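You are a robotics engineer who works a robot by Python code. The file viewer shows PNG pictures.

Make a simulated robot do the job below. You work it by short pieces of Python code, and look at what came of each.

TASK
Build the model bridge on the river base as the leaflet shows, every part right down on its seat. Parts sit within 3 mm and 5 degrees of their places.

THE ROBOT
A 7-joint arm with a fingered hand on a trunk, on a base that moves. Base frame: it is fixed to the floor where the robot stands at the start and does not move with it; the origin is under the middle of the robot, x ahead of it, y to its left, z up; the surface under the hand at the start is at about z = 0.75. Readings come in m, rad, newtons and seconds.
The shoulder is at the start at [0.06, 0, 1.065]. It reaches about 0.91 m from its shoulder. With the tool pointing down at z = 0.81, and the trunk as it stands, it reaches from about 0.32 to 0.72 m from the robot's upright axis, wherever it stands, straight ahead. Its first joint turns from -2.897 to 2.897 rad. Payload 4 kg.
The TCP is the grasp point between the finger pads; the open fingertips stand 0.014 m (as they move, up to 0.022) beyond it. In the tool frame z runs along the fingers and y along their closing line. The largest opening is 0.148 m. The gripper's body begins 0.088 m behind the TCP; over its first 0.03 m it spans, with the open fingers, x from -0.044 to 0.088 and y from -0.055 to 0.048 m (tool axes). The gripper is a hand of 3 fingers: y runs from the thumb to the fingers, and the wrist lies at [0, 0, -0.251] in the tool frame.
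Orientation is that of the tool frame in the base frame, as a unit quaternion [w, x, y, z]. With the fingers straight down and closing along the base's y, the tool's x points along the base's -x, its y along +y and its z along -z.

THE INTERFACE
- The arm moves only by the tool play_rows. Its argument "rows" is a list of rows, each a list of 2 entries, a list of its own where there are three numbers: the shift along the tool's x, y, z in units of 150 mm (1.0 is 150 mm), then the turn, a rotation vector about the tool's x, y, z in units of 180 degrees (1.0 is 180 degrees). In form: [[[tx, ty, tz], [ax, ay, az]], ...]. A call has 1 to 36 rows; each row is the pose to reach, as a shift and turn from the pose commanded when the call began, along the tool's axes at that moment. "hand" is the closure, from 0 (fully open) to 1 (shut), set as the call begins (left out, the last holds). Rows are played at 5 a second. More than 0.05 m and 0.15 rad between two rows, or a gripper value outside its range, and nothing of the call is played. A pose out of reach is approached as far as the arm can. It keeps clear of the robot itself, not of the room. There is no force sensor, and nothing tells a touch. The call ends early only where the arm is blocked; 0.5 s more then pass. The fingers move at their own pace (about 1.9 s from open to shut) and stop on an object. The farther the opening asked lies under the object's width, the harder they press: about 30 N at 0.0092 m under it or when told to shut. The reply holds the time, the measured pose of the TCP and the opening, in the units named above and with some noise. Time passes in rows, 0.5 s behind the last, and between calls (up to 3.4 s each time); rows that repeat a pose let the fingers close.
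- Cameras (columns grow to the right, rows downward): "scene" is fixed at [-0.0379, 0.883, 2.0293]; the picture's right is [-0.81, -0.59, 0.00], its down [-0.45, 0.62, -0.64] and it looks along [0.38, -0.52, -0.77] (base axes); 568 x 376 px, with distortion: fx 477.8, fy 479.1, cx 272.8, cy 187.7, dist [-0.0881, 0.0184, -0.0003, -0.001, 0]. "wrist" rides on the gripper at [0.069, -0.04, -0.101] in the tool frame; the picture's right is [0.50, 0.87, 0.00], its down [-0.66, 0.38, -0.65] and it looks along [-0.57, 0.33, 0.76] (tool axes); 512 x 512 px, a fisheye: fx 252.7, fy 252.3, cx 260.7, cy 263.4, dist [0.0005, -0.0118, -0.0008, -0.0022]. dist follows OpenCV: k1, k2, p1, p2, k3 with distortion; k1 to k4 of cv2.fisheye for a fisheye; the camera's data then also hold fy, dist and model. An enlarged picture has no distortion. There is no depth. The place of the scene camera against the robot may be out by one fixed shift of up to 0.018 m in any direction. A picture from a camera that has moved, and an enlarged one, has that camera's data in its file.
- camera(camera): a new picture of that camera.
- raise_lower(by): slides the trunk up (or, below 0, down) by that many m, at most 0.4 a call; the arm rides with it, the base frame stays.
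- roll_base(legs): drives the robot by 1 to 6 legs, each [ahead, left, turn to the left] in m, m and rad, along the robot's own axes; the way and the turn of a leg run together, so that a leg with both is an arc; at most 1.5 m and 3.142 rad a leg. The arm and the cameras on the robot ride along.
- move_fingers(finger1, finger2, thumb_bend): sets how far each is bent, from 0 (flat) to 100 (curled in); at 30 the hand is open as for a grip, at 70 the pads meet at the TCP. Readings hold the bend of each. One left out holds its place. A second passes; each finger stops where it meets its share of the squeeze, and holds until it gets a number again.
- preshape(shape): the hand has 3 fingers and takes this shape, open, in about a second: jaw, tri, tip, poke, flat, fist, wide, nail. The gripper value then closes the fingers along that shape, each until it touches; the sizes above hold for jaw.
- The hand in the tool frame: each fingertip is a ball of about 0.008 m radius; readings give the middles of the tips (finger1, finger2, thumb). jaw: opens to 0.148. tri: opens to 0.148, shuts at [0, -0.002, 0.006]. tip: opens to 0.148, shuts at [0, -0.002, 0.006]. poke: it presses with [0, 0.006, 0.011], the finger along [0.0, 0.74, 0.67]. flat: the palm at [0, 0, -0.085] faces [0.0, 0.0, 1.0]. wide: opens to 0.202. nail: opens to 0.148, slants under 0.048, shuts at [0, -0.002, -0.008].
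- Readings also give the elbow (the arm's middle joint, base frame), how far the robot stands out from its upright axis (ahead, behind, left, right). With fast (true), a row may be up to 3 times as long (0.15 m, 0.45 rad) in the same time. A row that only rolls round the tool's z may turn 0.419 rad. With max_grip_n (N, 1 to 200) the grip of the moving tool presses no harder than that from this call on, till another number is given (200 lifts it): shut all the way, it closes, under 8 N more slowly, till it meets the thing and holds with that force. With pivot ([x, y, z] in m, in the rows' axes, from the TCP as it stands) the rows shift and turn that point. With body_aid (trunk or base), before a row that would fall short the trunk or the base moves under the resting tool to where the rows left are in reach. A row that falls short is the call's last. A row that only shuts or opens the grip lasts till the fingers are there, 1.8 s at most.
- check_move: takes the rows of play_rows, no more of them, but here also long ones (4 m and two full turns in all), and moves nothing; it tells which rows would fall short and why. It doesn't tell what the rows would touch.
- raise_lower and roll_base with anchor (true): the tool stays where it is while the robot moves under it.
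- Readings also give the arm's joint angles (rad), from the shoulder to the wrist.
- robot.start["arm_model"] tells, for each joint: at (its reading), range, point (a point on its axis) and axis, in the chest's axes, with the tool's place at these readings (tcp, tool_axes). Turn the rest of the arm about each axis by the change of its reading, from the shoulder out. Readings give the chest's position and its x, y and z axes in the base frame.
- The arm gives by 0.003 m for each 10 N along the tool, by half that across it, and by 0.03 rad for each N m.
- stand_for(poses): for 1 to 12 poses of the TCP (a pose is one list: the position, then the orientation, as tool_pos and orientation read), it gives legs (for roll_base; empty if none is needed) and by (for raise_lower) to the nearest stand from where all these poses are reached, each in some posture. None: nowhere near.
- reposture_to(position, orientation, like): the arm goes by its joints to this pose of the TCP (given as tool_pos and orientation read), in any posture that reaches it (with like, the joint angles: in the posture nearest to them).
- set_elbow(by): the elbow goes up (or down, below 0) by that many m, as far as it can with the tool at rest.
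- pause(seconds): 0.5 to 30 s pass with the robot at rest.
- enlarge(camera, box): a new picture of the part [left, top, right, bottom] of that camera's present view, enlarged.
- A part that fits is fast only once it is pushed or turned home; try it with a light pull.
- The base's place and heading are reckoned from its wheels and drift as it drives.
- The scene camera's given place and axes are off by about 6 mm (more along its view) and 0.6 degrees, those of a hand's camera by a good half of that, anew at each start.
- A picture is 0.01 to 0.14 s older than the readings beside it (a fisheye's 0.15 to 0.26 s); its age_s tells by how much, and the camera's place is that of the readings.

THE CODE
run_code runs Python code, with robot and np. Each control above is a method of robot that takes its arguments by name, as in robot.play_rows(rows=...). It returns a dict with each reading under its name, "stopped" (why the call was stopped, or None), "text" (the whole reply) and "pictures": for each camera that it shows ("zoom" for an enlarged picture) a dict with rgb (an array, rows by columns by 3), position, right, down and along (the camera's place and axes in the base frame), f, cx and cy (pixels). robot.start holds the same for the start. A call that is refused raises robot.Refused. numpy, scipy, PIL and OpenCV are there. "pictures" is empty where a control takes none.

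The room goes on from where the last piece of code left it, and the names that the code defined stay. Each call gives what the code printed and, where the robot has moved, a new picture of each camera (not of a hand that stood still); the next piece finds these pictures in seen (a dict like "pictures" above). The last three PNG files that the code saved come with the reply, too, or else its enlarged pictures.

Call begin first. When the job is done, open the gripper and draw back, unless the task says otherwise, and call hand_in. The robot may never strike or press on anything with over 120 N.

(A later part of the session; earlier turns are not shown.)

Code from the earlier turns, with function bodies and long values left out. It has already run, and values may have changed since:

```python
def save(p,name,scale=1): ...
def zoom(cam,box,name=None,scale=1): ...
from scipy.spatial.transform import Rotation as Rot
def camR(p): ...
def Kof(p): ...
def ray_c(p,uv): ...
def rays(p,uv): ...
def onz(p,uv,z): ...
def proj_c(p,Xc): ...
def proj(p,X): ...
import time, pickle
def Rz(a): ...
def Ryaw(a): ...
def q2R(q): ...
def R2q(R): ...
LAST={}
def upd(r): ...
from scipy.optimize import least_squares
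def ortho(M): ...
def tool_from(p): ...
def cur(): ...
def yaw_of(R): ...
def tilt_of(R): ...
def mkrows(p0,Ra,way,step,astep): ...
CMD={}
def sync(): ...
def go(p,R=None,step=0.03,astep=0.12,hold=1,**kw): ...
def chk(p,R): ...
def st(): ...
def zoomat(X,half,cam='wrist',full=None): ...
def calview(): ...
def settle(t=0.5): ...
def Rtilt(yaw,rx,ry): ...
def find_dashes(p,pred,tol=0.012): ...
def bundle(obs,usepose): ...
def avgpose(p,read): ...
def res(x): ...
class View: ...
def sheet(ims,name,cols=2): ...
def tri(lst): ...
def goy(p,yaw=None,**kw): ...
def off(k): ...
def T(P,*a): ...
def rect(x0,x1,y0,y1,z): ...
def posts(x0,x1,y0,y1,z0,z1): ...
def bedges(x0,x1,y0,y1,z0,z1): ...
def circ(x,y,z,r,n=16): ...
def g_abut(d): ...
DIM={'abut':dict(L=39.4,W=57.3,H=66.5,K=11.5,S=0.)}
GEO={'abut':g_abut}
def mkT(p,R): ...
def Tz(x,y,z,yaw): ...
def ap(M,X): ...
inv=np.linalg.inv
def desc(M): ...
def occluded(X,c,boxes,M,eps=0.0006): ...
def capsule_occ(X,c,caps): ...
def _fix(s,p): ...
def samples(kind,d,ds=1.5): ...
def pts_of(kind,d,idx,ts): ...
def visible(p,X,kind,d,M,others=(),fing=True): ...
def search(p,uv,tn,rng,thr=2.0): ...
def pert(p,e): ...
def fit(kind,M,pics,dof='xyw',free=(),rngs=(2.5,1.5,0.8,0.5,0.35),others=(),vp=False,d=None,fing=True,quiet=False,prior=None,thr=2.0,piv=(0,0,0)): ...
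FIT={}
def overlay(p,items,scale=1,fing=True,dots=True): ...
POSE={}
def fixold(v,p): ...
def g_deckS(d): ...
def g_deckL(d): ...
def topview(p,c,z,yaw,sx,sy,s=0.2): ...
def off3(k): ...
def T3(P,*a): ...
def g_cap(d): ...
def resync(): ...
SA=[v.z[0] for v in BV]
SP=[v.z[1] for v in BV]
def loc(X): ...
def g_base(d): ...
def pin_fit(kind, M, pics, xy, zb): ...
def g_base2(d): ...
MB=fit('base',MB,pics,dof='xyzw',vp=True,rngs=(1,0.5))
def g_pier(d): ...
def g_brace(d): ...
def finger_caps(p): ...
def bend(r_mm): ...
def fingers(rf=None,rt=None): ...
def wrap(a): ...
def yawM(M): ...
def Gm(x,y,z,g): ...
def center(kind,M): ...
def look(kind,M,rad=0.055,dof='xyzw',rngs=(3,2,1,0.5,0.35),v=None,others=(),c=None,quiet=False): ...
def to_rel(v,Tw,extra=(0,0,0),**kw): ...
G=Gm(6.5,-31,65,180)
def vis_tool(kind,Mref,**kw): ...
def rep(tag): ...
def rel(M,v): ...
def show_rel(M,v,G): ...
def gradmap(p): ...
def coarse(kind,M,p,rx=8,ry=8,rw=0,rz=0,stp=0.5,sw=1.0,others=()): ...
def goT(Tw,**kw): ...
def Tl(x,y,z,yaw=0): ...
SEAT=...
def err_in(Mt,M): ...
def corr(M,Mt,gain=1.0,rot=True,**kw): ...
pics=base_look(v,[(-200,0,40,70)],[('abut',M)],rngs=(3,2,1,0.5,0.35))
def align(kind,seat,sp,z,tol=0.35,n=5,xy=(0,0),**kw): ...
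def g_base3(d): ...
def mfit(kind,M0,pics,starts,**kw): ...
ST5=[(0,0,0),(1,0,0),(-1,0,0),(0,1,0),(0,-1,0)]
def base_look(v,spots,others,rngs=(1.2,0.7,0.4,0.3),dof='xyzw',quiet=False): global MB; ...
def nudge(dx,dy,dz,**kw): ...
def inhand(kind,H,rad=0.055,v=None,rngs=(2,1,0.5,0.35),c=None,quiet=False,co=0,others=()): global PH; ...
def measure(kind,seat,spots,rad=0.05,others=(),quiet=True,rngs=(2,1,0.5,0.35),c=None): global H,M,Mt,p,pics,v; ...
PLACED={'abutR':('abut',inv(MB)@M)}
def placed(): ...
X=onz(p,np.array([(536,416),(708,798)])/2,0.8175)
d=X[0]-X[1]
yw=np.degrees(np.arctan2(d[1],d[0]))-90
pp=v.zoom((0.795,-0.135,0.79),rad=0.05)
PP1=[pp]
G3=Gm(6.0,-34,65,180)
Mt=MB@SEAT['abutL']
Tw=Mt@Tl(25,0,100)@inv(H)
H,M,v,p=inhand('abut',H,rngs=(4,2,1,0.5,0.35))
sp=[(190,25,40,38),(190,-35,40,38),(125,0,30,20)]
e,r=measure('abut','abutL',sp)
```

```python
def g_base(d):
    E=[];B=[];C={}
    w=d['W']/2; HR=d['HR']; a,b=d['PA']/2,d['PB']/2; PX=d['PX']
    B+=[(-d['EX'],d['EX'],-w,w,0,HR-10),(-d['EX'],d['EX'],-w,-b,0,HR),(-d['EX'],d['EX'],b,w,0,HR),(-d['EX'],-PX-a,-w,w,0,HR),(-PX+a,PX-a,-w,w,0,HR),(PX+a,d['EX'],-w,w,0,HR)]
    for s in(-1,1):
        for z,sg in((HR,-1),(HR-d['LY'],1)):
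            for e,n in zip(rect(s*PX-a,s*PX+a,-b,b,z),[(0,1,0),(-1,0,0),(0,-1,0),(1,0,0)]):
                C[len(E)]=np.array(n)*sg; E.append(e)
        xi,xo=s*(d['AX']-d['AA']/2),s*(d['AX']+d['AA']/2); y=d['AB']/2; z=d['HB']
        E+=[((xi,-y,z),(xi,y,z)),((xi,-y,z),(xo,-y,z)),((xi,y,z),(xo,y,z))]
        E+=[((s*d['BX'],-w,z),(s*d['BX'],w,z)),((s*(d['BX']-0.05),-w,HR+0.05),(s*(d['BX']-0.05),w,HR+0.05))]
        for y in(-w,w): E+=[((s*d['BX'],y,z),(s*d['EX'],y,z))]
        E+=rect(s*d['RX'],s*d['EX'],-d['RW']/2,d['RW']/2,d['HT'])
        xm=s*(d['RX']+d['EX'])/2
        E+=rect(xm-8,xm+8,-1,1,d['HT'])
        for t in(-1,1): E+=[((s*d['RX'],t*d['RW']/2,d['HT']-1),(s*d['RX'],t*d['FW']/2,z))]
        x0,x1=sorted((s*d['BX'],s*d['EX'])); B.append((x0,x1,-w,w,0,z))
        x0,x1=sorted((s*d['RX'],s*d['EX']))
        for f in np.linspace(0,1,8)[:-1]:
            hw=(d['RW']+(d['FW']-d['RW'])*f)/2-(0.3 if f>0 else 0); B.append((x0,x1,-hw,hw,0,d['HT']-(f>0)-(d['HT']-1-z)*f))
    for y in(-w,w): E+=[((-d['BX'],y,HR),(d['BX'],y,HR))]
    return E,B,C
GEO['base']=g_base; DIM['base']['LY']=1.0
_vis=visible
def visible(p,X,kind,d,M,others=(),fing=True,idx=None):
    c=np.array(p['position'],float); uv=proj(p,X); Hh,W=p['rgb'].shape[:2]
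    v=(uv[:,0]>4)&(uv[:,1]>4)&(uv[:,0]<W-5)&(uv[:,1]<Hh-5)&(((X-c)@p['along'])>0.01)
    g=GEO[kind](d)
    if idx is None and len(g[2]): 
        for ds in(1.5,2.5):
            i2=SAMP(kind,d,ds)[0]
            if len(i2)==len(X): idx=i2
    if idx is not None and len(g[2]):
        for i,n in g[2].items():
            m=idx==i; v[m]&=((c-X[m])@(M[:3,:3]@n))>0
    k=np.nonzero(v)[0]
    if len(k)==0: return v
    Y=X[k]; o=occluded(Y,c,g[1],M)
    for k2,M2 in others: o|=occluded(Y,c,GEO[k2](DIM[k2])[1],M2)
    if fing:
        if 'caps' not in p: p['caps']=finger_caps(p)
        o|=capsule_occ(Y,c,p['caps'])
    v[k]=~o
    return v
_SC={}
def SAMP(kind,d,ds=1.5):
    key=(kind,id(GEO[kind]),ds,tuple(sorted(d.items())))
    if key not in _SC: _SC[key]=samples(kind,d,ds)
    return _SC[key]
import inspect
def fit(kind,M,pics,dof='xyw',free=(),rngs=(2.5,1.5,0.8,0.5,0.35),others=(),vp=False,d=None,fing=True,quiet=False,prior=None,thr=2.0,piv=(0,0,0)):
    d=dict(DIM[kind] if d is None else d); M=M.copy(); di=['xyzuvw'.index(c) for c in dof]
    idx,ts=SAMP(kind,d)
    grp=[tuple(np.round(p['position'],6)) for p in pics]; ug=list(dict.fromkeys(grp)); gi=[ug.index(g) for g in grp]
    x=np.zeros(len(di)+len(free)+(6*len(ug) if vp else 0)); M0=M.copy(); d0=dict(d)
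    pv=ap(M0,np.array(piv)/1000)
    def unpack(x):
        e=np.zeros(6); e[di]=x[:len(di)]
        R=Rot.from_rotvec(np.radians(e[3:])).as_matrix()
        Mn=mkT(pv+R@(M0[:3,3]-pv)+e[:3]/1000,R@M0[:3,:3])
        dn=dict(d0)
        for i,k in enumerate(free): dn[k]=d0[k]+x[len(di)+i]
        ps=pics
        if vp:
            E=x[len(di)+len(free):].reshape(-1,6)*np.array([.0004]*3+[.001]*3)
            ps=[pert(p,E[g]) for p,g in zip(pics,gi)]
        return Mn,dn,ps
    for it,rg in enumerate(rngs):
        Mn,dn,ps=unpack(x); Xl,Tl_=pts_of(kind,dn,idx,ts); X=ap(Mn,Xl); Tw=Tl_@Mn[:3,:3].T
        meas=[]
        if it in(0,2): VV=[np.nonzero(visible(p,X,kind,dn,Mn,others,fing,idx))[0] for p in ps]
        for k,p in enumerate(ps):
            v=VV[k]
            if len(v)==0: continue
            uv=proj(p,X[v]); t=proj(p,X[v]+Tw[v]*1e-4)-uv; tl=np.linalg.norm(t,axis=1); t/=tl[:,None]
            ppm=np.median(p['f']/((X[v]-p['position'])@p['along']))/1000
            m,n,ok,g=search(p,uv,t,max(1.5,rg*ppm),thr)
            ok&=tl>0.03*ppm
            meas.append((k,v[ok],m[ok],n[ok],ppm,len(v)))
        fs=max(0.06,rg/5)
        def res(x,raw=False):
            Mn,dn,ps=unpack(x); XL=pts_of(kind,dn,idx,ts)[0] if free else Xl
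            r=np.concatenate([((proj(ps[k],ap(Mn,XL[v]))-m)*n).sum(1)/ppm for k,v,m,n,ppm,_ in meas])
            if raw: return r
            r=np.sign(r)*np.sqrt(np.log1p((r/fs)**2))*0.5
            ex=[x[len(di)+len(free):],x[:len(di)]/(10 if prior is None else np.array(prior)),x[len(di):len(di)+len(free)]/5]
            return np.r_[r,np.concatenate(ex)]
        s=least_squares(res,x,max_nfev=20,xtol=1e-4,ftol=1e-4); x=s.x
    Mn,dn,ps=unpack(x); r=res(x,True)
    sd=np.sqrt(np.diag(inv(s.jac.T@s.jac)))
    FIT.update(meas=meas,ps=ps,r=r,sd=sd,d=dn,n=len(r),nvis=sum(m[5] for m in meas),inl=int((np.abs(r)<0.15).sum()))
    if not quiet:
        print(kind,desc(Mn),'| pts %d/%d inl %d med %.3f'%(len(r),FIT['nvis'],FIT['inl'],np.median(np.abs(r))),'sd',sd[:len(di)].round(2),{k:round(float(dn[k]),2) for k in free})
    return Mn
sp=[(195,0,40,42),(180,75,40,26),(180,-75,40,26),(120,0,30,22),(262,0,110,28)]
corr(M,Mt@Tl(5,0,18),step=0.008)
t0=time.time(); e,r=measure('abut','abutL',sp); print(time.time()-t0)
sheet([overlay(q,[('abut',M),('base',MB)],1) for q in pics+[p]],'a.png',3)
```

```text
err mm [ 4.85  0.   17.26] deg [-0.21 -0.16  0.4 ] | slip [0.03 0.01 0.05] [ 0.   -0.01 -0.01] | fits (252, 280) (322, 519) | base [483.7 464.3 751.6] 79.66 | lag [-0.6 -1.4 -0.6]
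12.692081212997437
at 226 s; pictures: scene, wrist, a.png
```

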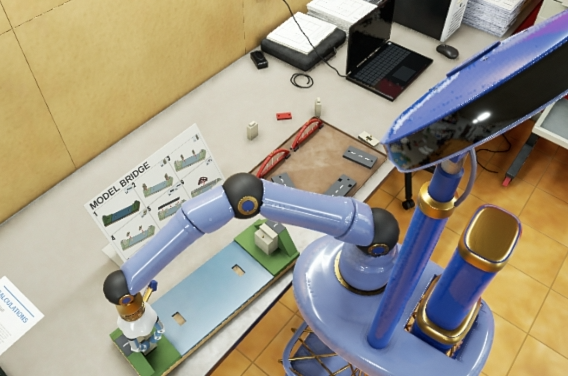

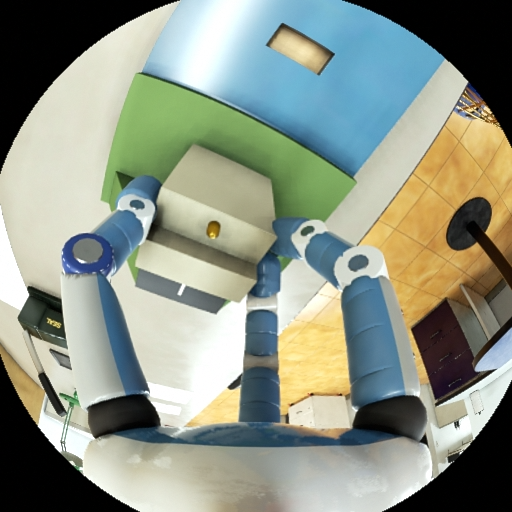

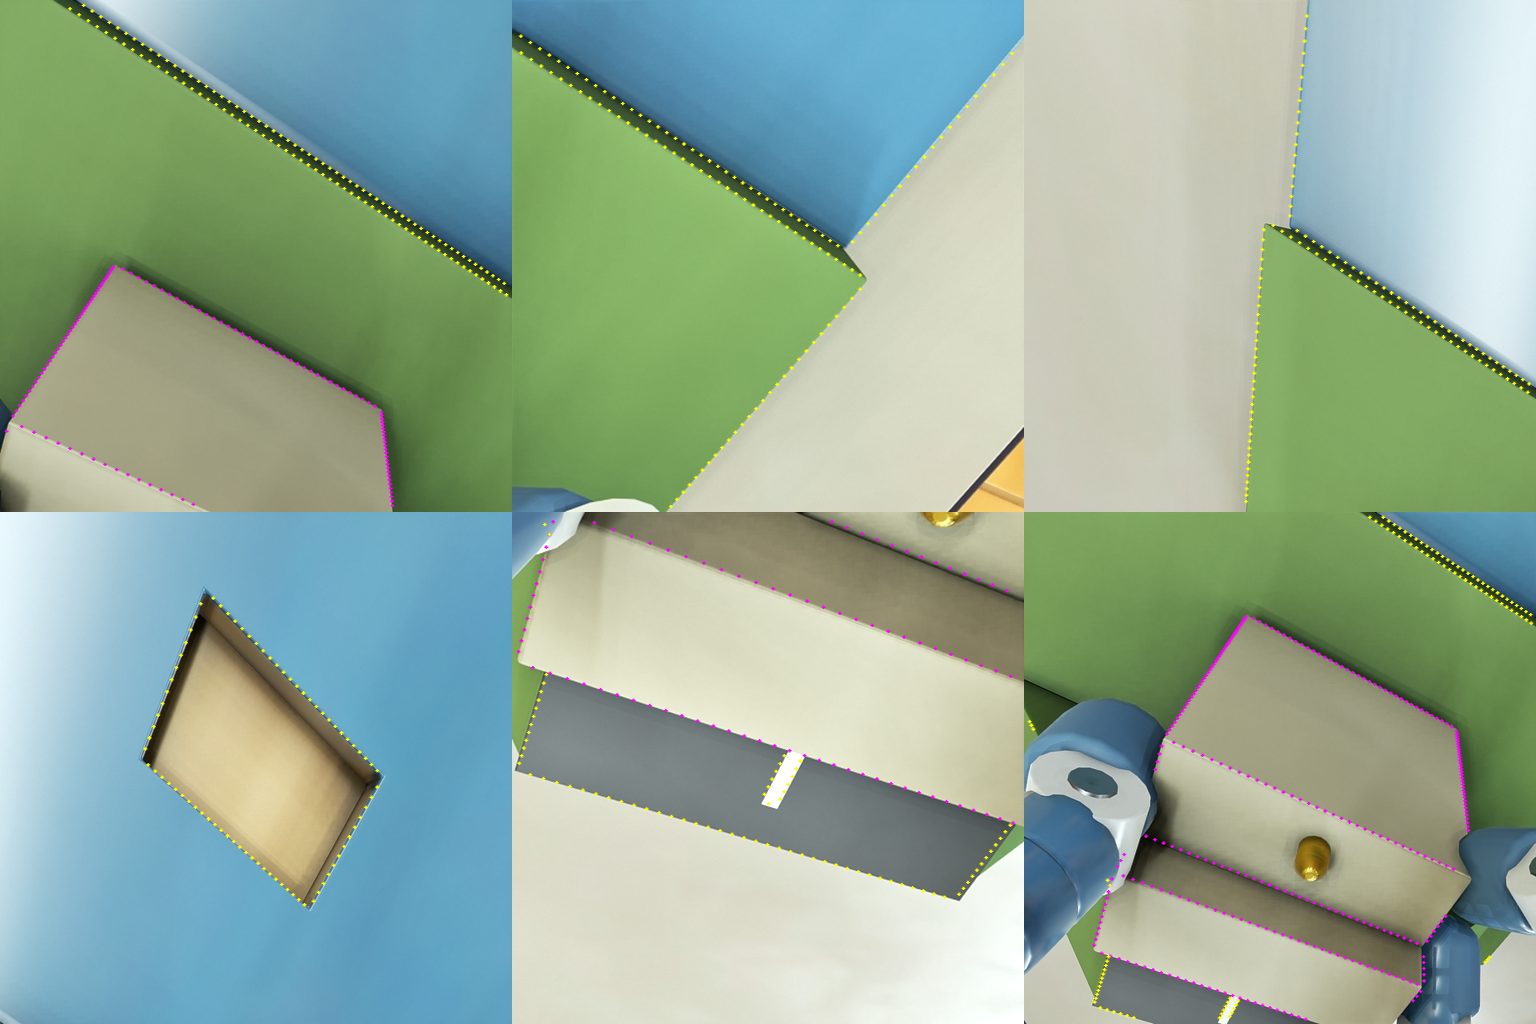

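```python
allp=SA+SP+pics
_=fit('base',MB,allp,dof='xyzw',vp=True,free=('W','EX','PA','PB','AA','AB','BX','RX','RW','FW','HT','HB','LY'),rngs=(1.5,0.8,0.5,0.3),others=[]); dB=FIT['d']
def base_look(v,spots,others,rngs=(1.2,0.7,0.4,0.3),quiet=False,starts=ST5):
    global MB
    pics=[v.zoom(ap(MB,np.array(s[:3])/1000),rad=s[3]/1000) for s in spots]
    M0=Tz(*MB[:3,3],yawM(MB)); pv=np.array(spots[0][:3])/1000; M0[:3,3]+=ap(MB,pv)-ap(M0,pv)
    MB=mfit('base',M0,pics,starts,dof='xyzuvw',prior=[10,10,10,0.15,0.15,10],rngs=rngs,others=others,piv=spots[0][:3])
    if not quiet: print('base',desc(MB),FIT['inl'],FIT['nvis'])
    return pics
```

```text
base (484.3 463.8 752.9) yaw 79.83 lean(0.00 0.00) | pts 1918/2227 inl 1627 med 0.023 sd [0.24 0.19 0.81 0.03] {'W': 176.41, 'EX': 278.02, 'PA': 21.18, 'PB': 41.08, 'AA': 43.59, 'AB': 58.5, 'BX': 169.54, 'RX': 245.37, 'RW': 56.89, 'FW': 158.78, 'HT': 108.79, 'HB': 40.55, 'LY': -0.47}
at 226 s; pictures: none, as the robot has not moved
```

```python
DIM['base'].update(RW=57.4,LY=0.3,W=178.0)
sp=[(195,0,40,42),(180,75,40,26),(180,-75,40,26),(120,0,30,22)]
corr(M,Mt@Tl(1.0,0,14),step=0.004); e,r=measure('abut','abutL',sp)
corr(M,Mt@Tl(0.3,0,11.5),step=0.002,rot=np.abs(r).max()>0.4); e,r=measure('abut','abutL',sp)
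sheet([overlay(pics[0],[('abut',M),('base',MB)],2)],'a.png',1)
```

```text
err mm [ 0.65 -1.24 13.6 ] deg [-0.06 -0.01 -0.24] | slip [0.06 0.01 0.  ] [ 0.02 -0.05 -0.01] | fits (250, 279) (345, 491) | base [485.7 464.4 751.3] 79.87 | lag [-0.8 -1.  -0.6]
err mm [ 0.2   0.89 12.58] deg [-0.11 -0.02 -0.23] | slip [-0. -0. -0.] [-0.    0.    0.01] | fits (253, 279) (318, 480) | base [485.1 464.5 750.5] 79.88 | lag [-0.5 -1.  -0.3]
at 228 s; pictures: scene, wrist, a.png
```

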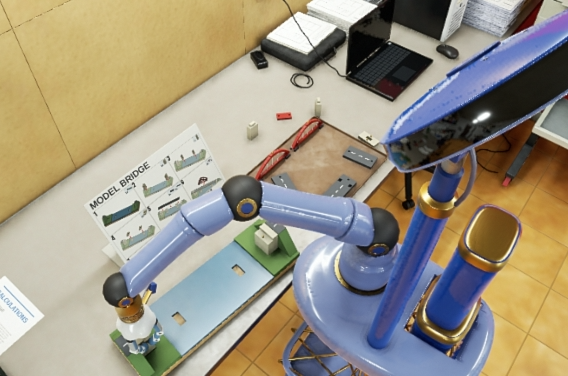

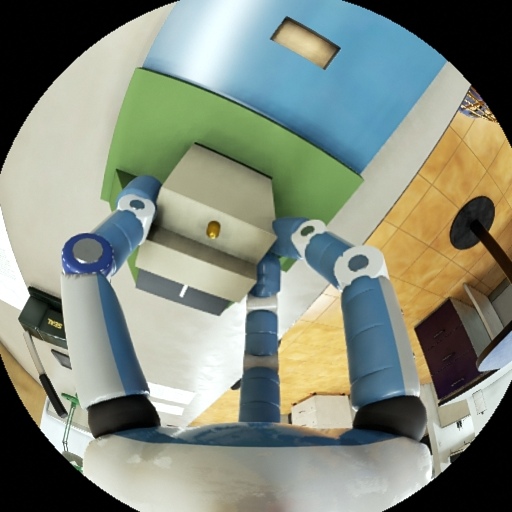

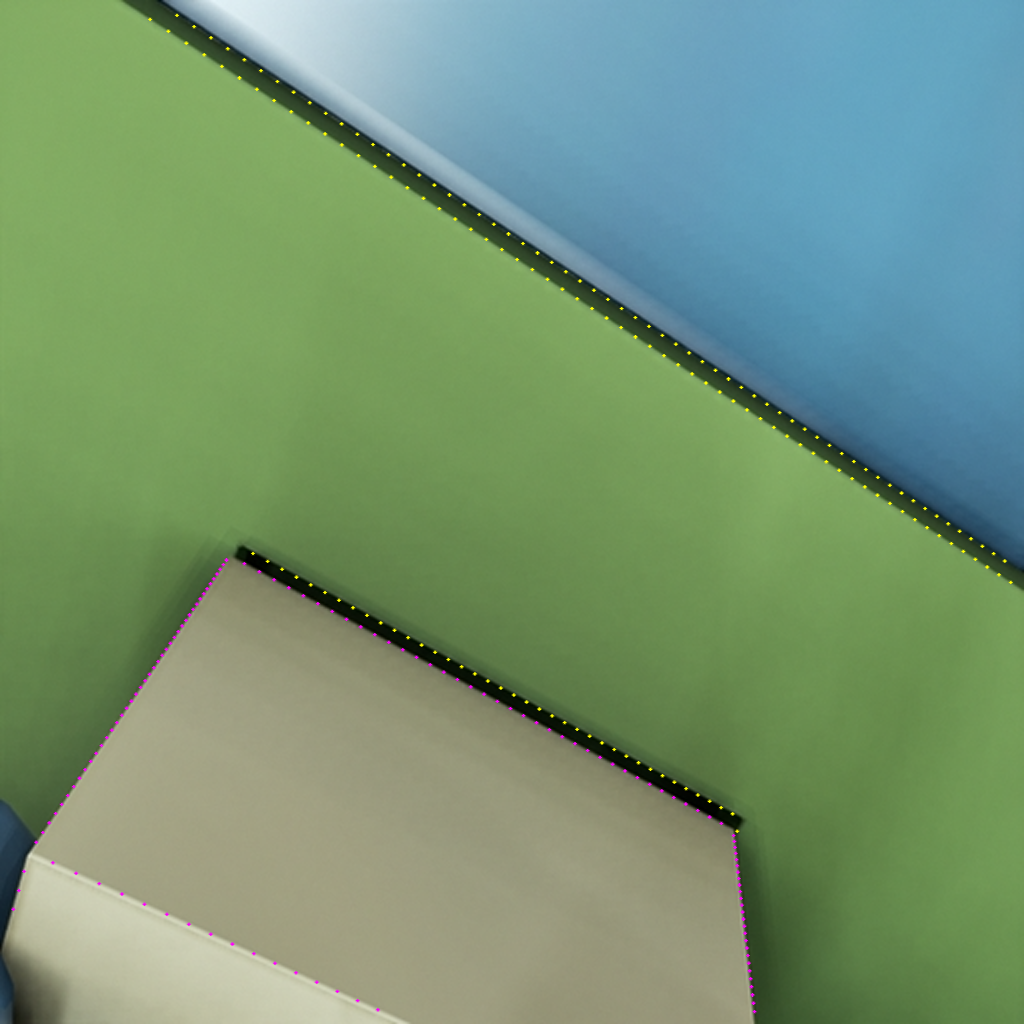

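```python
nudge(0,-0.6,-1.5,step=0.001); e,r=measure('abut','abutL',sp)
nudge(-(e[0]-0.25)*0.6,-e[1]*0.6,8.0-e[2],step=0.001); e,r=measure('abut','abutL',sp)
sheet([overlay(pics[0],[('abut',M),('base',MB)],2)],'a.png',1)
```

```text
err mm [0.36 0.3  9.88] deg [-0.04  0.05 -0.18] | slip [-0.12 -0.02 -0.04] [-0.03  0.08  0.07] | fits (243, 280) (322, 479) | base [485.2 464.8 751.2] 79.86 | lag [-0.5 -1.  -0.7]
err mm [-0.2  -0.3   8.24] deg [-0.05 -0.37 -0.09] | slip [ 0.48  0.   -0.04] [-0.01 -0.42  0.08] | fits (205, 244) (308, 479) | base [485.1 464.  751.3] 79.89 | lag [-0.9 -0.7 -0.4]
at 230 s; pictures: scene, wrist, a.png
```

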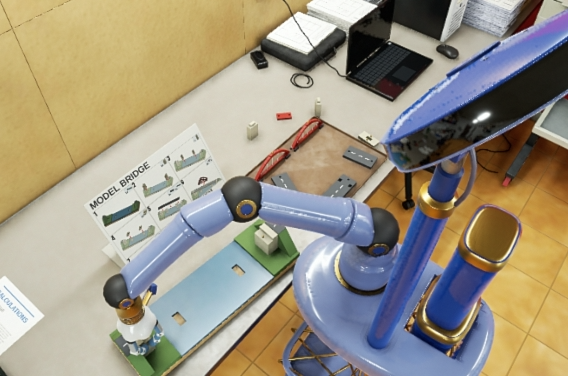

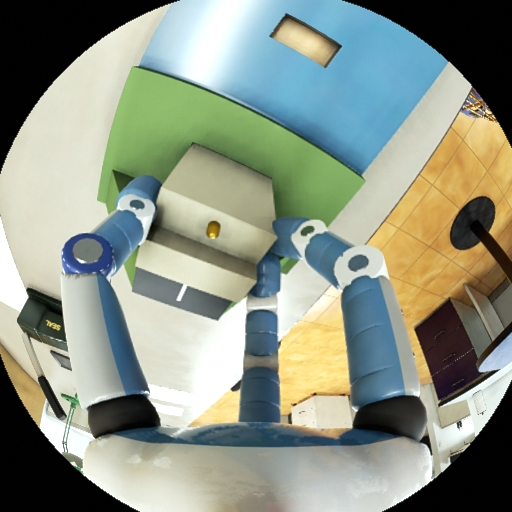

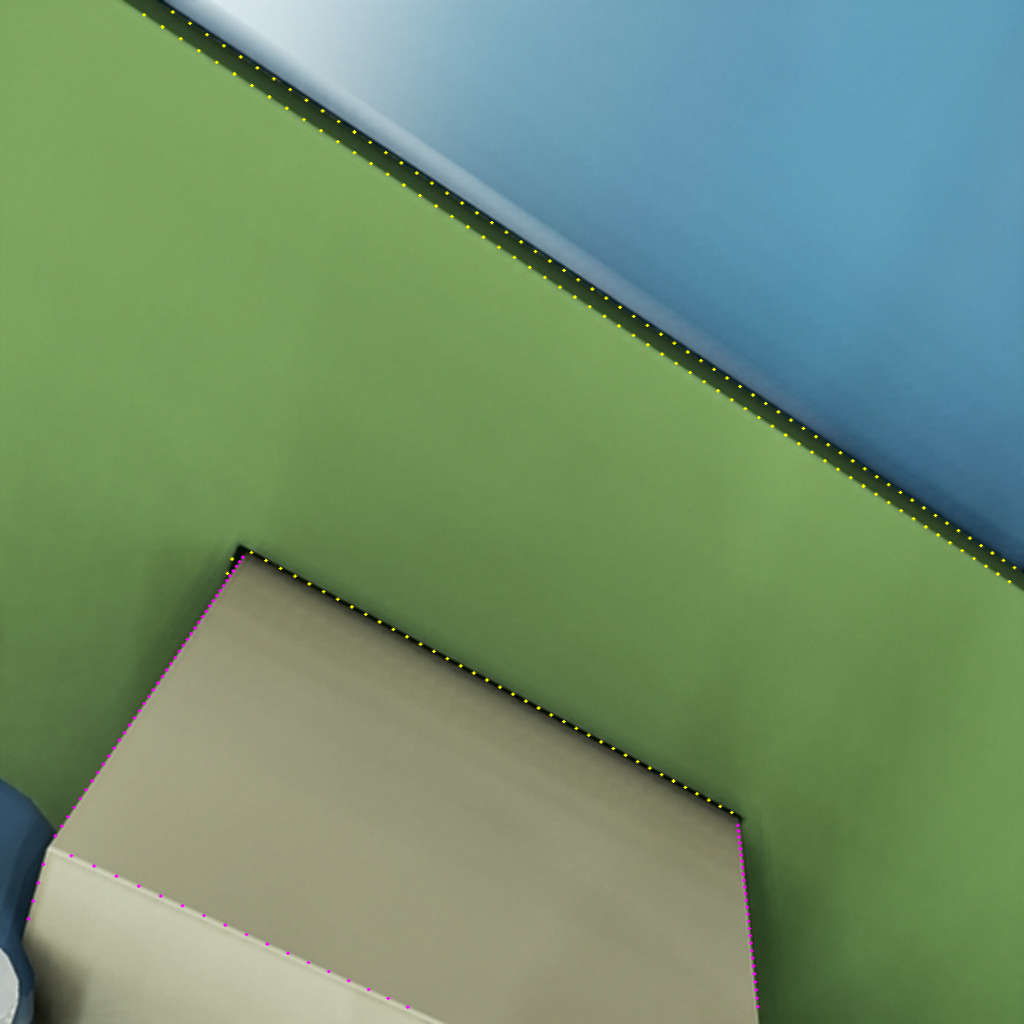

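```python
nudge(0.3,0,-4.5,step=0.0015); e,r=measure('abut','abutL',sp)
if e[2]<5.5:
    nudge(0,0,-e[2]-0.8,step=0.0015); e,r=measure('abut','abutL',sp)
if e[2]<1.2:
    nudge(0,-1.0,0)
    r=upd(robot.move_fingers(finger1=65,finger2=65,thumb_bend=33)); print(r['fingertips'],r['bend'])
    nudge(1,-2.5,1,step=0.002)
    H=inv(mkT(*cur()))@Mt
    e,r=measure('abut','abutL',sp,rngs=(3,2,1,0.5,0.35))
    print('tips in part frame',ap(inv(H),np.array(LAST['fingertips']))*1000)
sheet([overlay(p,[('abut',M),('base',MB)],1),zoom('scene',[100,300,180,376])],'a.png',2)
```

```text
err mm [-0.15  0.15  4.24] deg [-0.07 -0.16 -0.16] | slip [-0.27 -0.01 -0.  ] [-0.    0.21 -0.06] | fits (199, 236) (302, 477) | base [484.9 464.4 750.6] 79.86 | lag [-0.6 -0.4 -0.5]
err mm [-0.08  0.44  0.15] deg [ 0.02  0.32 -0.14] | slip [-0.42 -0.02  0.23] [0.02 0.44 0.03] | fits (206, 234) (295, 472) | base [485.2 464.8 751.4] 79.88 | lag [-0.1 -0.5  0.9]
[[0.014, 0.0107, 0.0065], [-0.0133, 0.0107, 0.0067], [-0.0003, -0.0782, 0.0067]] [65.0, 65.0, 35.0]
err mm [-0.15  0.44  0.18] deg [-0.    0.36  0.06] | slip [ 0.66  0.64 -0.45] [ 0.08  0.29 -0.06] | fits (236, 268) (292, 467) | base [484.9 463.5 751.1] 79.85 | lag [ 0.1 -1.5  0.1]
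tips in part frame [[ 20.8397 -39.6399  61.1332]
 [ -9.5862 -39.3562  59.7323]
 [  7.0523  57.2816  59.8368]]
at 237 s; pictures: scene, wrist, a.png
```

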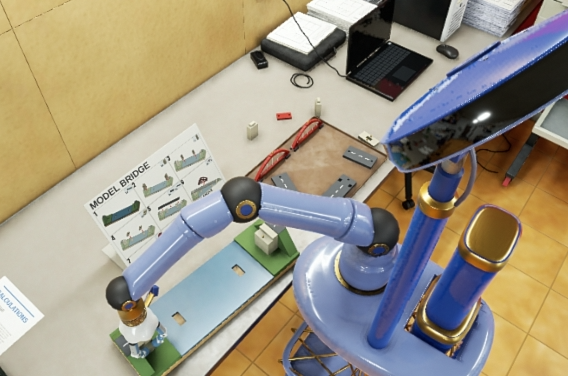

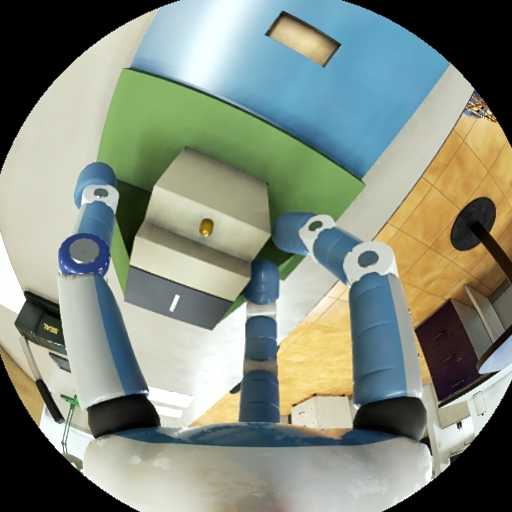

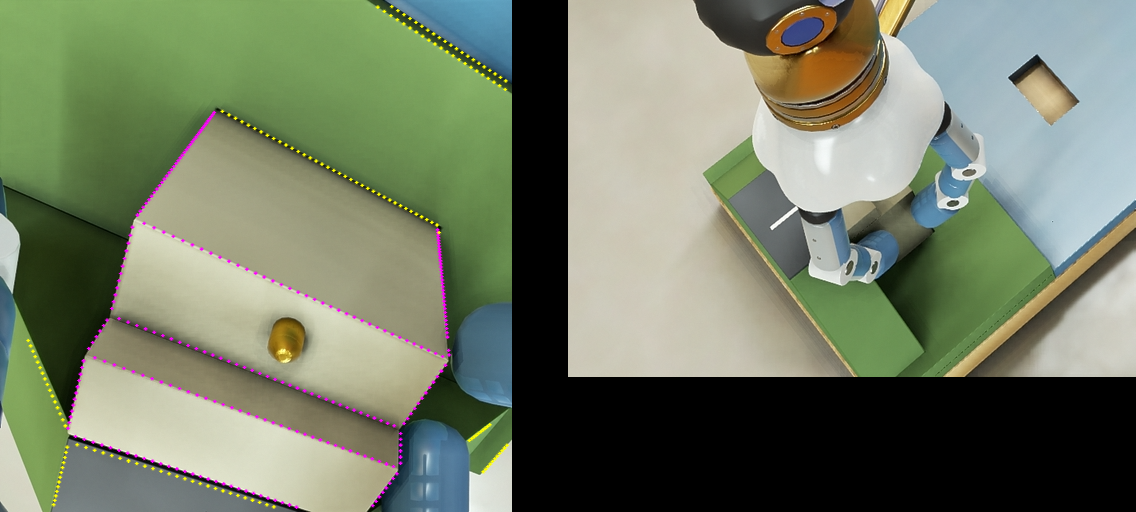

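```python
PLACED['abutL']=('abut',inv(MB)@M)
nudge(1.5,-1,10,step=0.004); nudge(0,0,90,step=0.02)
goy((0.52,0.25,0.97),-30)
pp=PP1[0]; X=onz(pp,np.array([(700,317),(781,279),(801,390),(724,419)])-[512,0],0.7515+0.063); print(X,np.linalg.norm(X-np.roll(X,-1,0),axis=1))
d=X[1]-X[0]+X[2]-X[3]; M=Tz(*X.mean(0)[:2],0.7515,np.degrees(np.arctan2(d[1],d[0])))
POSE['pier1']=fit('pier',M,[pp],dof='xyzw')
def drive(x,y):
    X,Y,h=LAST['robot x, y, heading']; dx,dy=x-X,y-Y
    r=upd(robot.roll_base(legs=[[dx*np.cos(h)+dy*np.sin(h),-dx*np.sin(h)+dy*np.cos(h),0]])); resync()
    print('robot',LAST['robot x, y, heading'],'tool',CMD['p'],CMD['yaw'])
drive(0.08,-0.05); drive(0.115,-0.08)
zoom('scene',[290,130,568,376],'a.png',2)
```

```text
[[ 0.7816 -0.1187  0.8145]
 [ 0.8006 -0.1205  0.8145]
 [ 0.7963 -0.1609  0.8145]
 [ 0.7771 -0.1576  0.8145]] [0.0191 0.0406 0.0195 0.0392]
pier (789.0 -139.3 751.3) yaw -5.80 lean(0.00 0.00) | pts 244/257 inl 187 med 0.039 sd [0.06 0.21 0.22 0.05] {}
robot [0.0792, -0.0364, 0.001] tool [ 0.5167 -0.0081  0.9698] -29.867612947900188
robot [0.1132, -0.0803, -0.003] tool [ 0.5521 -0.0533  0.9692] -29.963488939889697
at 247 s; pictures: scene, wrist, a.png
```

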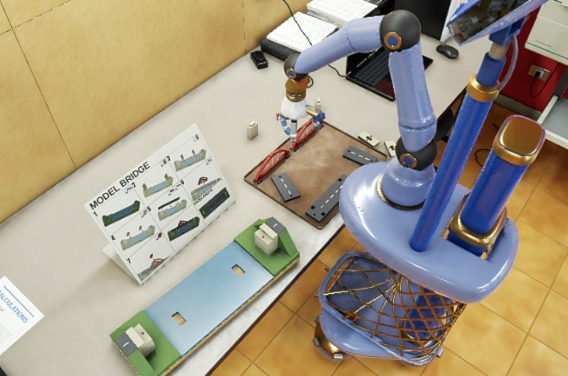

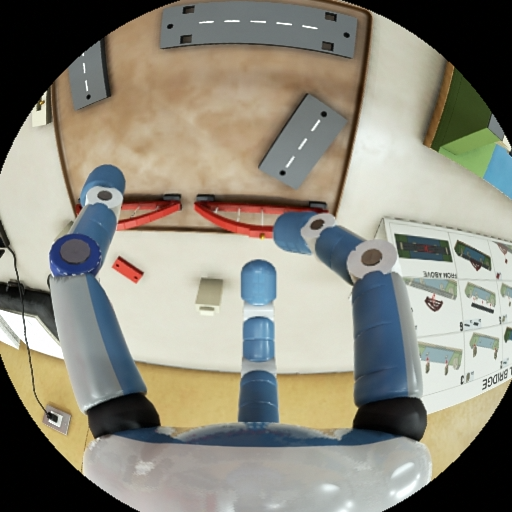

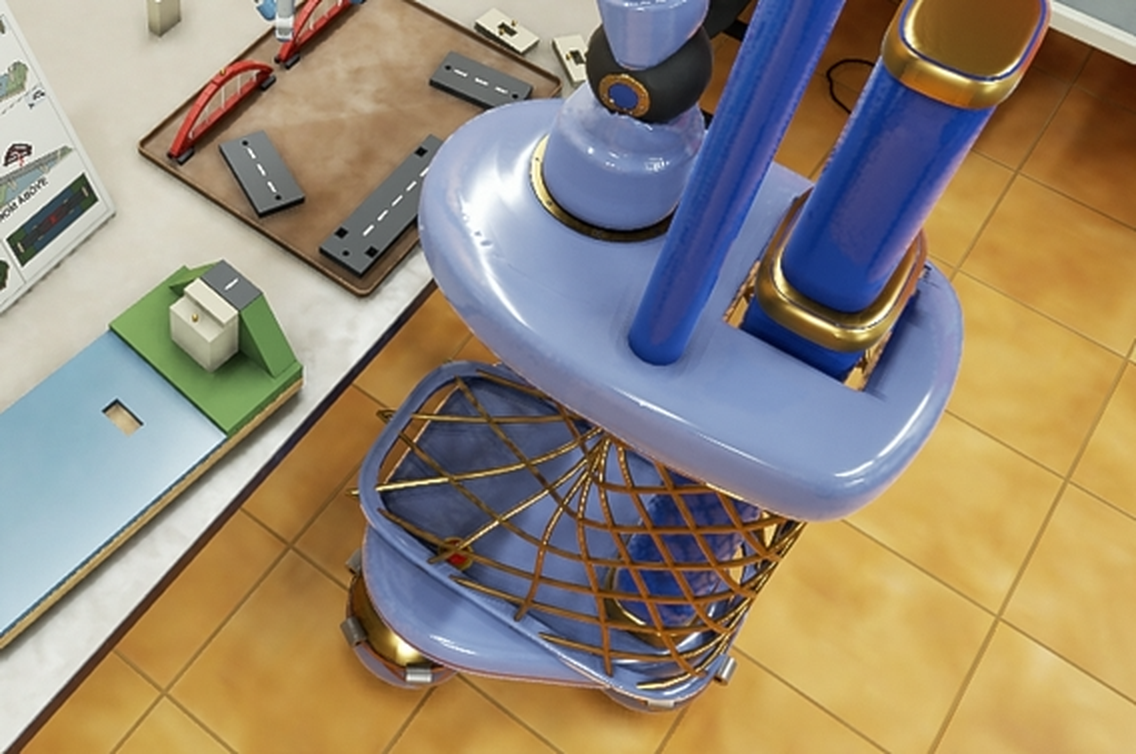

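```python
def look_c(kind,M,rad=0.055,rx=8,rw=2,others=(),c=None):
    settle(); v=View(); p=v.zoom(center(kind,M) if c is None else c,rad=rad)
    M=coarse(kind,M,p,rx,rx,rw,others=others)
    M=fit(kind,M,[p],dof='xyzw',rngs=(1.5,1,0.5,0.35),others=others); return M,v,p
def near_yaw(R,ref):
    y=yaw_of(R); return y+360*np.round((ref-y)/360)
fingers(15,40)
G3=Gm(14,0,57,-90); Tw=POSE['pier1']@G3; print(chk(Tw[:3,3],Tw[:3,:3]))
goy(Tw[:3,3]+[-0.01,0,0.075],near_yaw(Tw[:3,:3],-90))
M,v,p=look_c('pier',POSE['pier1'],0.05,12); st(); print(LAST['fingertips'])
to_rel(v,M@G3,(0,0,0.035),step=0.015)
M,v,p=look('pier',M,0.045); show_rel(M,v,G3)
sheet([overlay(p,[('pier',M)],1)],'a.png',1)
```

```text
tips mm [[12.7, 8.0, 5.7], [-12.7, 8.0, 6.1], [0.6, -54.2, 10.6]] [66.0, 66.0, 52.0]
every row is in reach
fingertips at the last pose, as now bent (base frame): [[0.812, -0.127, 0.803], [0.809, -0.153, 0.803], [0.748, -0.134, 0.799]]
pier (791.2 -137.7 750.2) yaw -5.96 lean(0.00 0.00) | pts 225/264 inl 197 med 0.040 sd [0.03 0.06 0.16 0.06] {}
tool [ 0.7908 -0.1362  0.8825] yaw -95.89 tilt 0.10 err mm [-2.16  4.48 -0.87] rot [ 0.09  0.02 -0.1 ] read [0.7909, -0.1362, 0.8831] q [0.01, 1.044, -0.168, 0.969, 0.161, 1.143, -0.066] w 0.0359 [66.0, 66.0, 52.0]
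[[0.0127, 0.008, 0.0057], [-0.0127, 0.008, 0.0061], [0.0006, -0.0427, 0.0065]]
step mm [ 14.33  -2.96 -40.62] dyaw -0.09
pier (791.2 -138.2 749.5) yaw -6.03 lean(0.00 0.00) | pts 238/264 inl 208 med 0.035 sd [0.02 0.06 0.12 0.05] {}
tool in part frame [15.67 -2.24 92.44] want [14.  0. 57.] rot err [0.06 0.08 0.25]
at 254 s; pictures: scene, wrist, a.png
```

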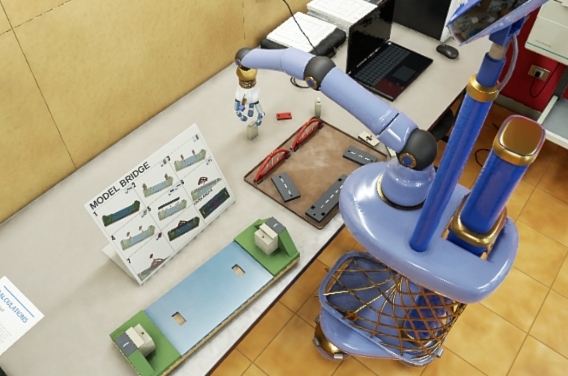

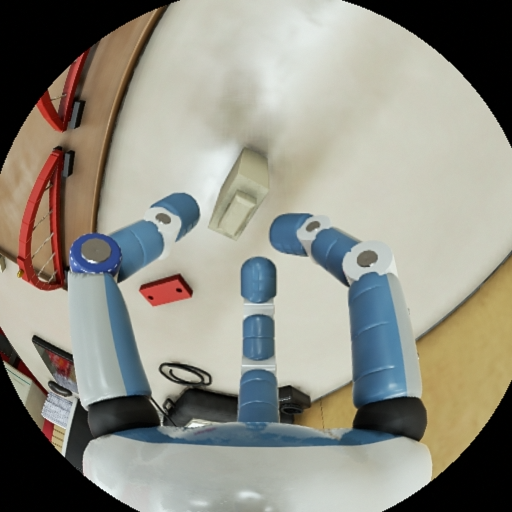

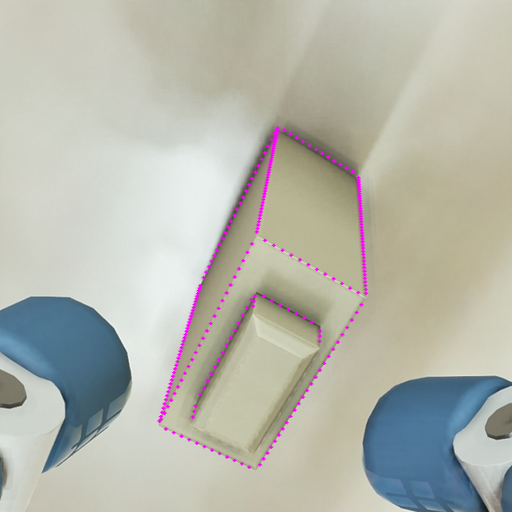

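```python
to_rel(v,M@G3,(0,0,0.018),step=0.008)
M,v,p=look('pier',M,0.045); show_rel(M,v,G3)
to_rel(v,M@G3,step=0.006)
M,v,p=look('pier',M,0.045); show_rel(M,v,G3)
G=Gm(10.3,0,57,-90)
to_rel(v,M@G,max_grip_n=8,step=0.002)
M,v,p=look('pier',M,0.045); show_rel(M,v,G)
r=upd(robot.move_fingers(thumb_bend=70)); print(r['fingertips'],r['bend'])
settle(1); print(LAST['fingertips'],LAST['bend'])
H=inv(mkT(v.p,v.R))@M
H,M,v,p=inhand('pier',H,rad=0.045,co=6,rngs=(3,2,1,0.5,0.35)); show_rel(M,v,G)
sheet([overlay(p,[('pier',M)],2)],'a.png',1)
```

```text
step mm [ -1.43   2.4  -17.44] dyaw -0.25
pier (791.0 -140.0 748.4) yaw -6.17 lean(0.00 0.00) | pts 253/264 inl 207 med 0.039 sd [0.02 0.06 0.12 0.05] {}
tool in part frame [13.71  1.67 77.89] want [14.  0. 57.] rot err [0.07 0.11 0.01]
step mm [  0.11  -1.69 -20.89] dyaw -0.01
pier (791.7 -138.5 750.0) yaw -6.06 lean(0.00 0.00) | pts 259/264 inl 218 med 0.030 sd [0.02 0.06 0.09 0.05] {}
tool in part frame [14.87 -2.45 55.65] want [14.  0. 57.] rot err [ 0.02  0.05 -0.15]
step mm [-4.29  2.92  1.35] dyaw 0.15
pier (791.6 -139.1 749.2) yaw -6.20 lean(0.00 0.00) | pts 245/252 inl 198 med 0.030 sd [0.02 0.07 0.09 0.05] {}
tool in part frame [10.14  0.76 57.12] want [10.3  0.  57. ] rot err [0.11 0.05 0.4 ]
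[[0.0127, 0.008, 0.0057], [-0.0127, 0.008, 0.0061], [-0.0005, -0.0307, 0.0099]] [66.0, 66.0, 61.0]
[[0.0141, 0.0086, 0.006], [-0.0136, 0.0089, 0.0054], [-0.0007, -0.0226, 0.0102]] [65.0, 66.0, 66.0]
pier (794.4 -140.0 749.0) yaw -5.37 lean(-0.58 0.55) | pts 197/201 inl 158 med 0.036 sd [0.04 0.08 0.14 0.06 0.04 0.07] {}
  moved in hand mm [ 2.89 -0.5  -0.29] deg [-0.42 -0.64  0.83]
tool in part frame [ 7.9   0.72 57.33] want [10.3  0.  57. ] rot err [ 0.53  0.69 -0.43]
at 262 s; pictures: scene, wrist, a.png
```

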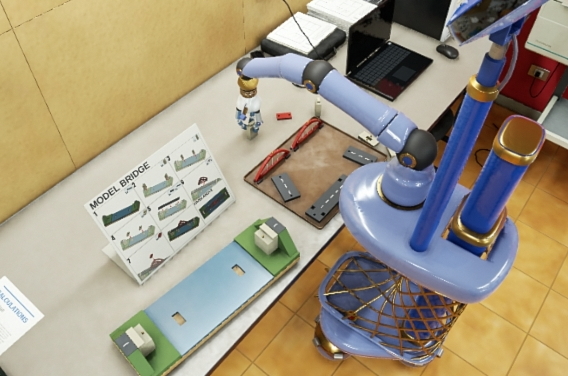

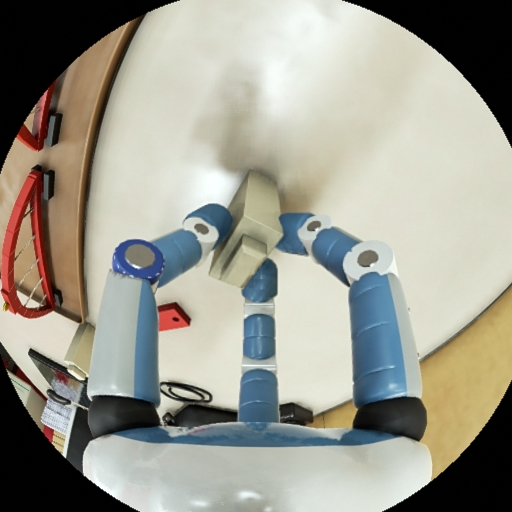

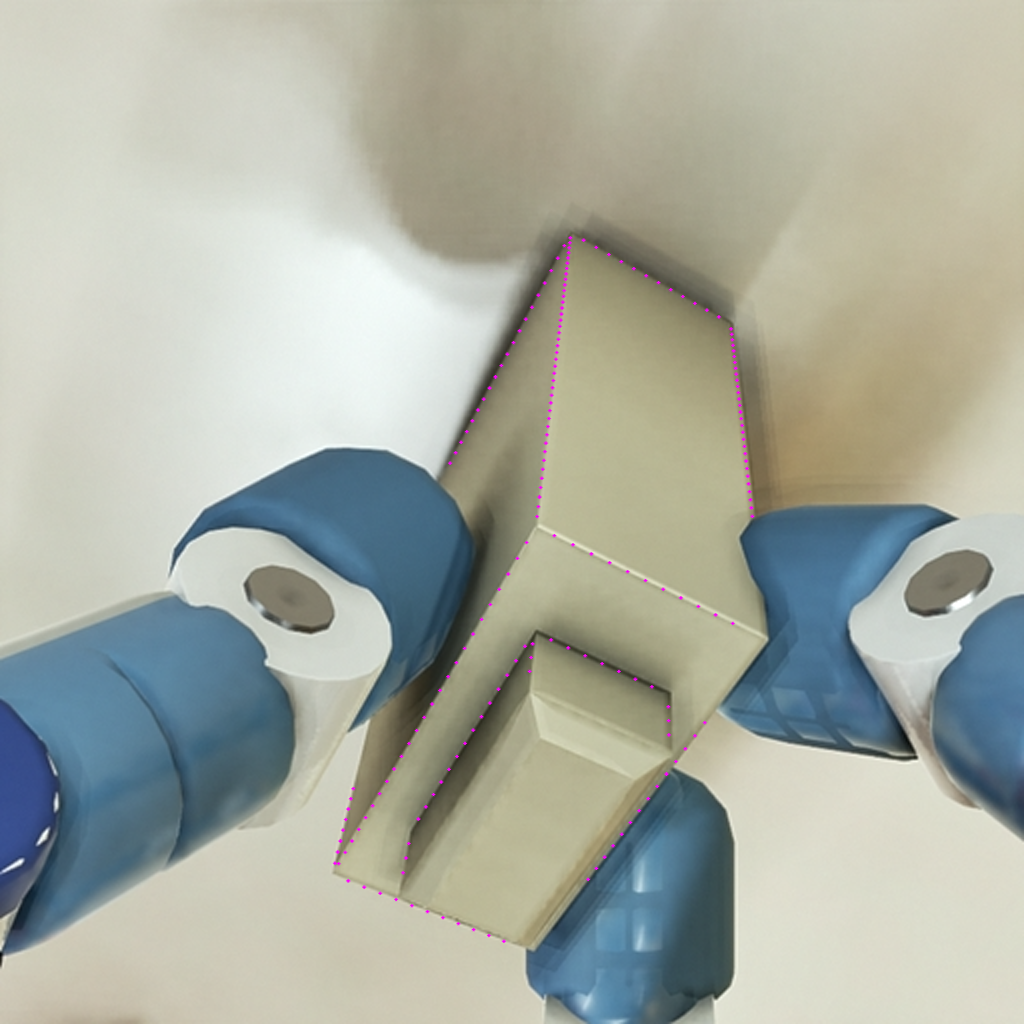

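```python
goy(CMD['p']+[0,0,0.02],step=0.006)
H,M,v,p=inhand('pier',H,rad=0.045)
goy(CMD['p']+[-0.03,0,0.12],step=0.02)
goy((0.57,-0.03,0.96),-40)
drive(0.05,0.0); drive(0.05,0.30)
H,M,v,p=inhand('pier',H,rad=0.045)
Mt=MB@SEAT['pierL']; Tw=Mt@Tl(0,0,70)@inv(H); print(yaw_of(Tw[:3,:3]))
goy(Tw[:3,3]+[0,0,0.04],near_yaw(Tw[:3,:3],0)); goT(Tw)
H,M,v,p=inhand('pier',H,rad=0.045)
def base_coarse(v,spot,others,rx=10,rw=1.5):
    global MB
    q=v.zoom(ap(MB,np.array(spot[:3])/1000),rad=spot[3]/1000)
    o=Tl(*spot[:3])
    # search about the spot
    gx=coarse('base',MB,q,rx,rx,0,others=others); MB=fit('base',gx,[q],dof='xyzw',rngs=(2,1,0.5),others=others,piv=spot[:3]); return q
q=base_coarse(v,(140,0,30,80),[('pier',M)]+placed())
sheet([overlay(q,[('pier',M),('base',MB)]+placed(),2)],'a.png',1); print(err_in(MB@SEAT['pierL'],M))
```

```text
pier (792.6 -138.8 769.1) yaw -5.23 lean(-0.98 0.32) | pts 197/200 inl 175 med 0.031 sd [0.04 0.09 0.12 0.07 0.04 0.07] {}
  moved in hand mm [ 0.29 -0.   -0.38] deg [ 0.18 -0.43  0.13]
robot [0.0592, -0.0016, -0.009] tool [0.5094 0.0475 0.9597] -40.22834478384275
robot [0.0445, 0.3018, -0.01] tool [0.4977 0.3527 0.9602] -40.30957154311775
pier (494.3 347.4 902.9) yaw 50.06 lean(-1.32 -1.61) | pts 199/202 inl 174 med 0.024 sd [0.09 0.05 0.11 0.05 0.08 0.07] {}
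  moved in hand mm [0.82 0.7  0.43] deg [ 0.36 -1.04 -0.2 ]
-10.525143049807864
pier (505.6 571.6 840.3) yaw 79.71 lean(0.03 -0.79) | pts 178/200 inl 164 med 0.014 sd [0.1  0.04 0.1  0.04 0.08 0.07] {}
  moved in hand mm [ 0.45  0.06 -0.02] deg [ 0.11 -0.57  0.02]
base (484.5 465.0 750.1) yaw 79.91 lean(-0.13 -0.09) | pts 263/267 inl 149 med 0.093 sd [0.02 0.05 0.15 0.04] {}
(array([-1.1802, -2.2565, 69.9387]), array([ 0.2741, -0.6624, -0.2017]))
at 277 s; pictures: scene, wrist, a.png
```

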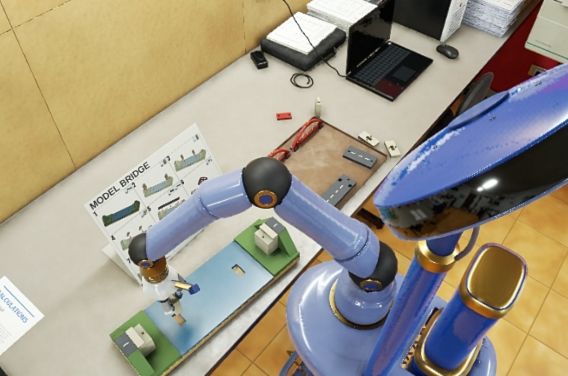

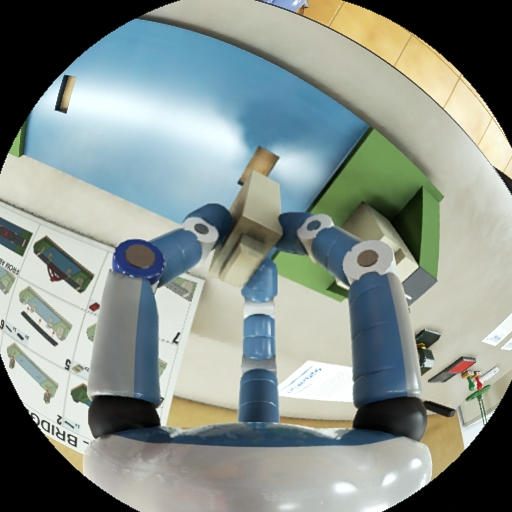

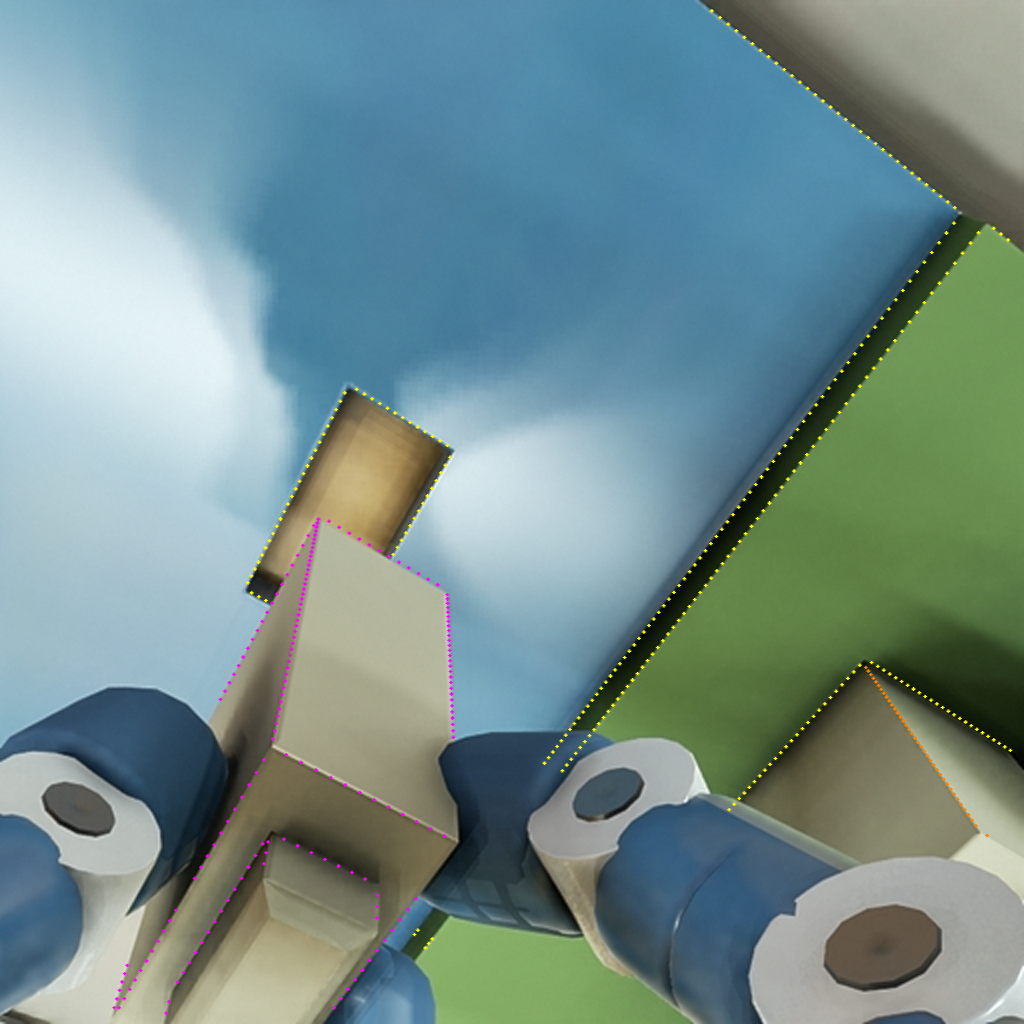

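```python
Mt=MB@SEAT['pierL']
sp=[(110,5,30,32),(160,65,35,35),(80,80,30,35)]
corr(M,Mt@Tl(0,0,25),step=0.01); e,r=measure('pier','pierL',sp,rad=0.04,others=placed())
corr(M,Mt@Tl(0,0,15),step=0.003); e,r=measure('pier','pierL',sp,rad=0.04,others=placed())
nudge(-e[0]*0.7,-e[1]*0.7,12-e[2],step=0.001); e,r=measure('pier','pierL',sp,rad=0.04,others=placed())
sheet([overlay(pics[0],[('pier',M),('base',MB)],2)],'a.png',1)
```

```text
err mm [ 0.2   1.52 27.67] deg [-0.47 -0.62 -0.22] | slip [0.08 0.02 0.12] [-0.03 -0.06  0.01] | fits (162, 200) (238, 265) | base [485.2 464.5 750.8] 79.93 | lag [ 1.  -0.8  1.7]
err mm [ 0.87 -0.62 11.76] deg [0.05 0.28 0.26] | slip [ 0.02  0.04 -0.07] [ 0.06 -0.01  0.03] | fits (169, 200) (268, 270) | base [485.6 462.9 751.8] 79.96 | lag [ 2.1 -1.  -0.9]
err mm [-0.34 -0.16 12.33] deg [0.08 0.23 0.26] | slip [ 0.01 -0.02  0.  ] [-0.01 -0.01  0.  ] | fits (172, 201) (260, 262) | base [484.9 464.4 751.8] 79.97 | lag [ 1.2 -0.1 -0.6]
at 282 s; pictures: scene, wrist, a.png
```

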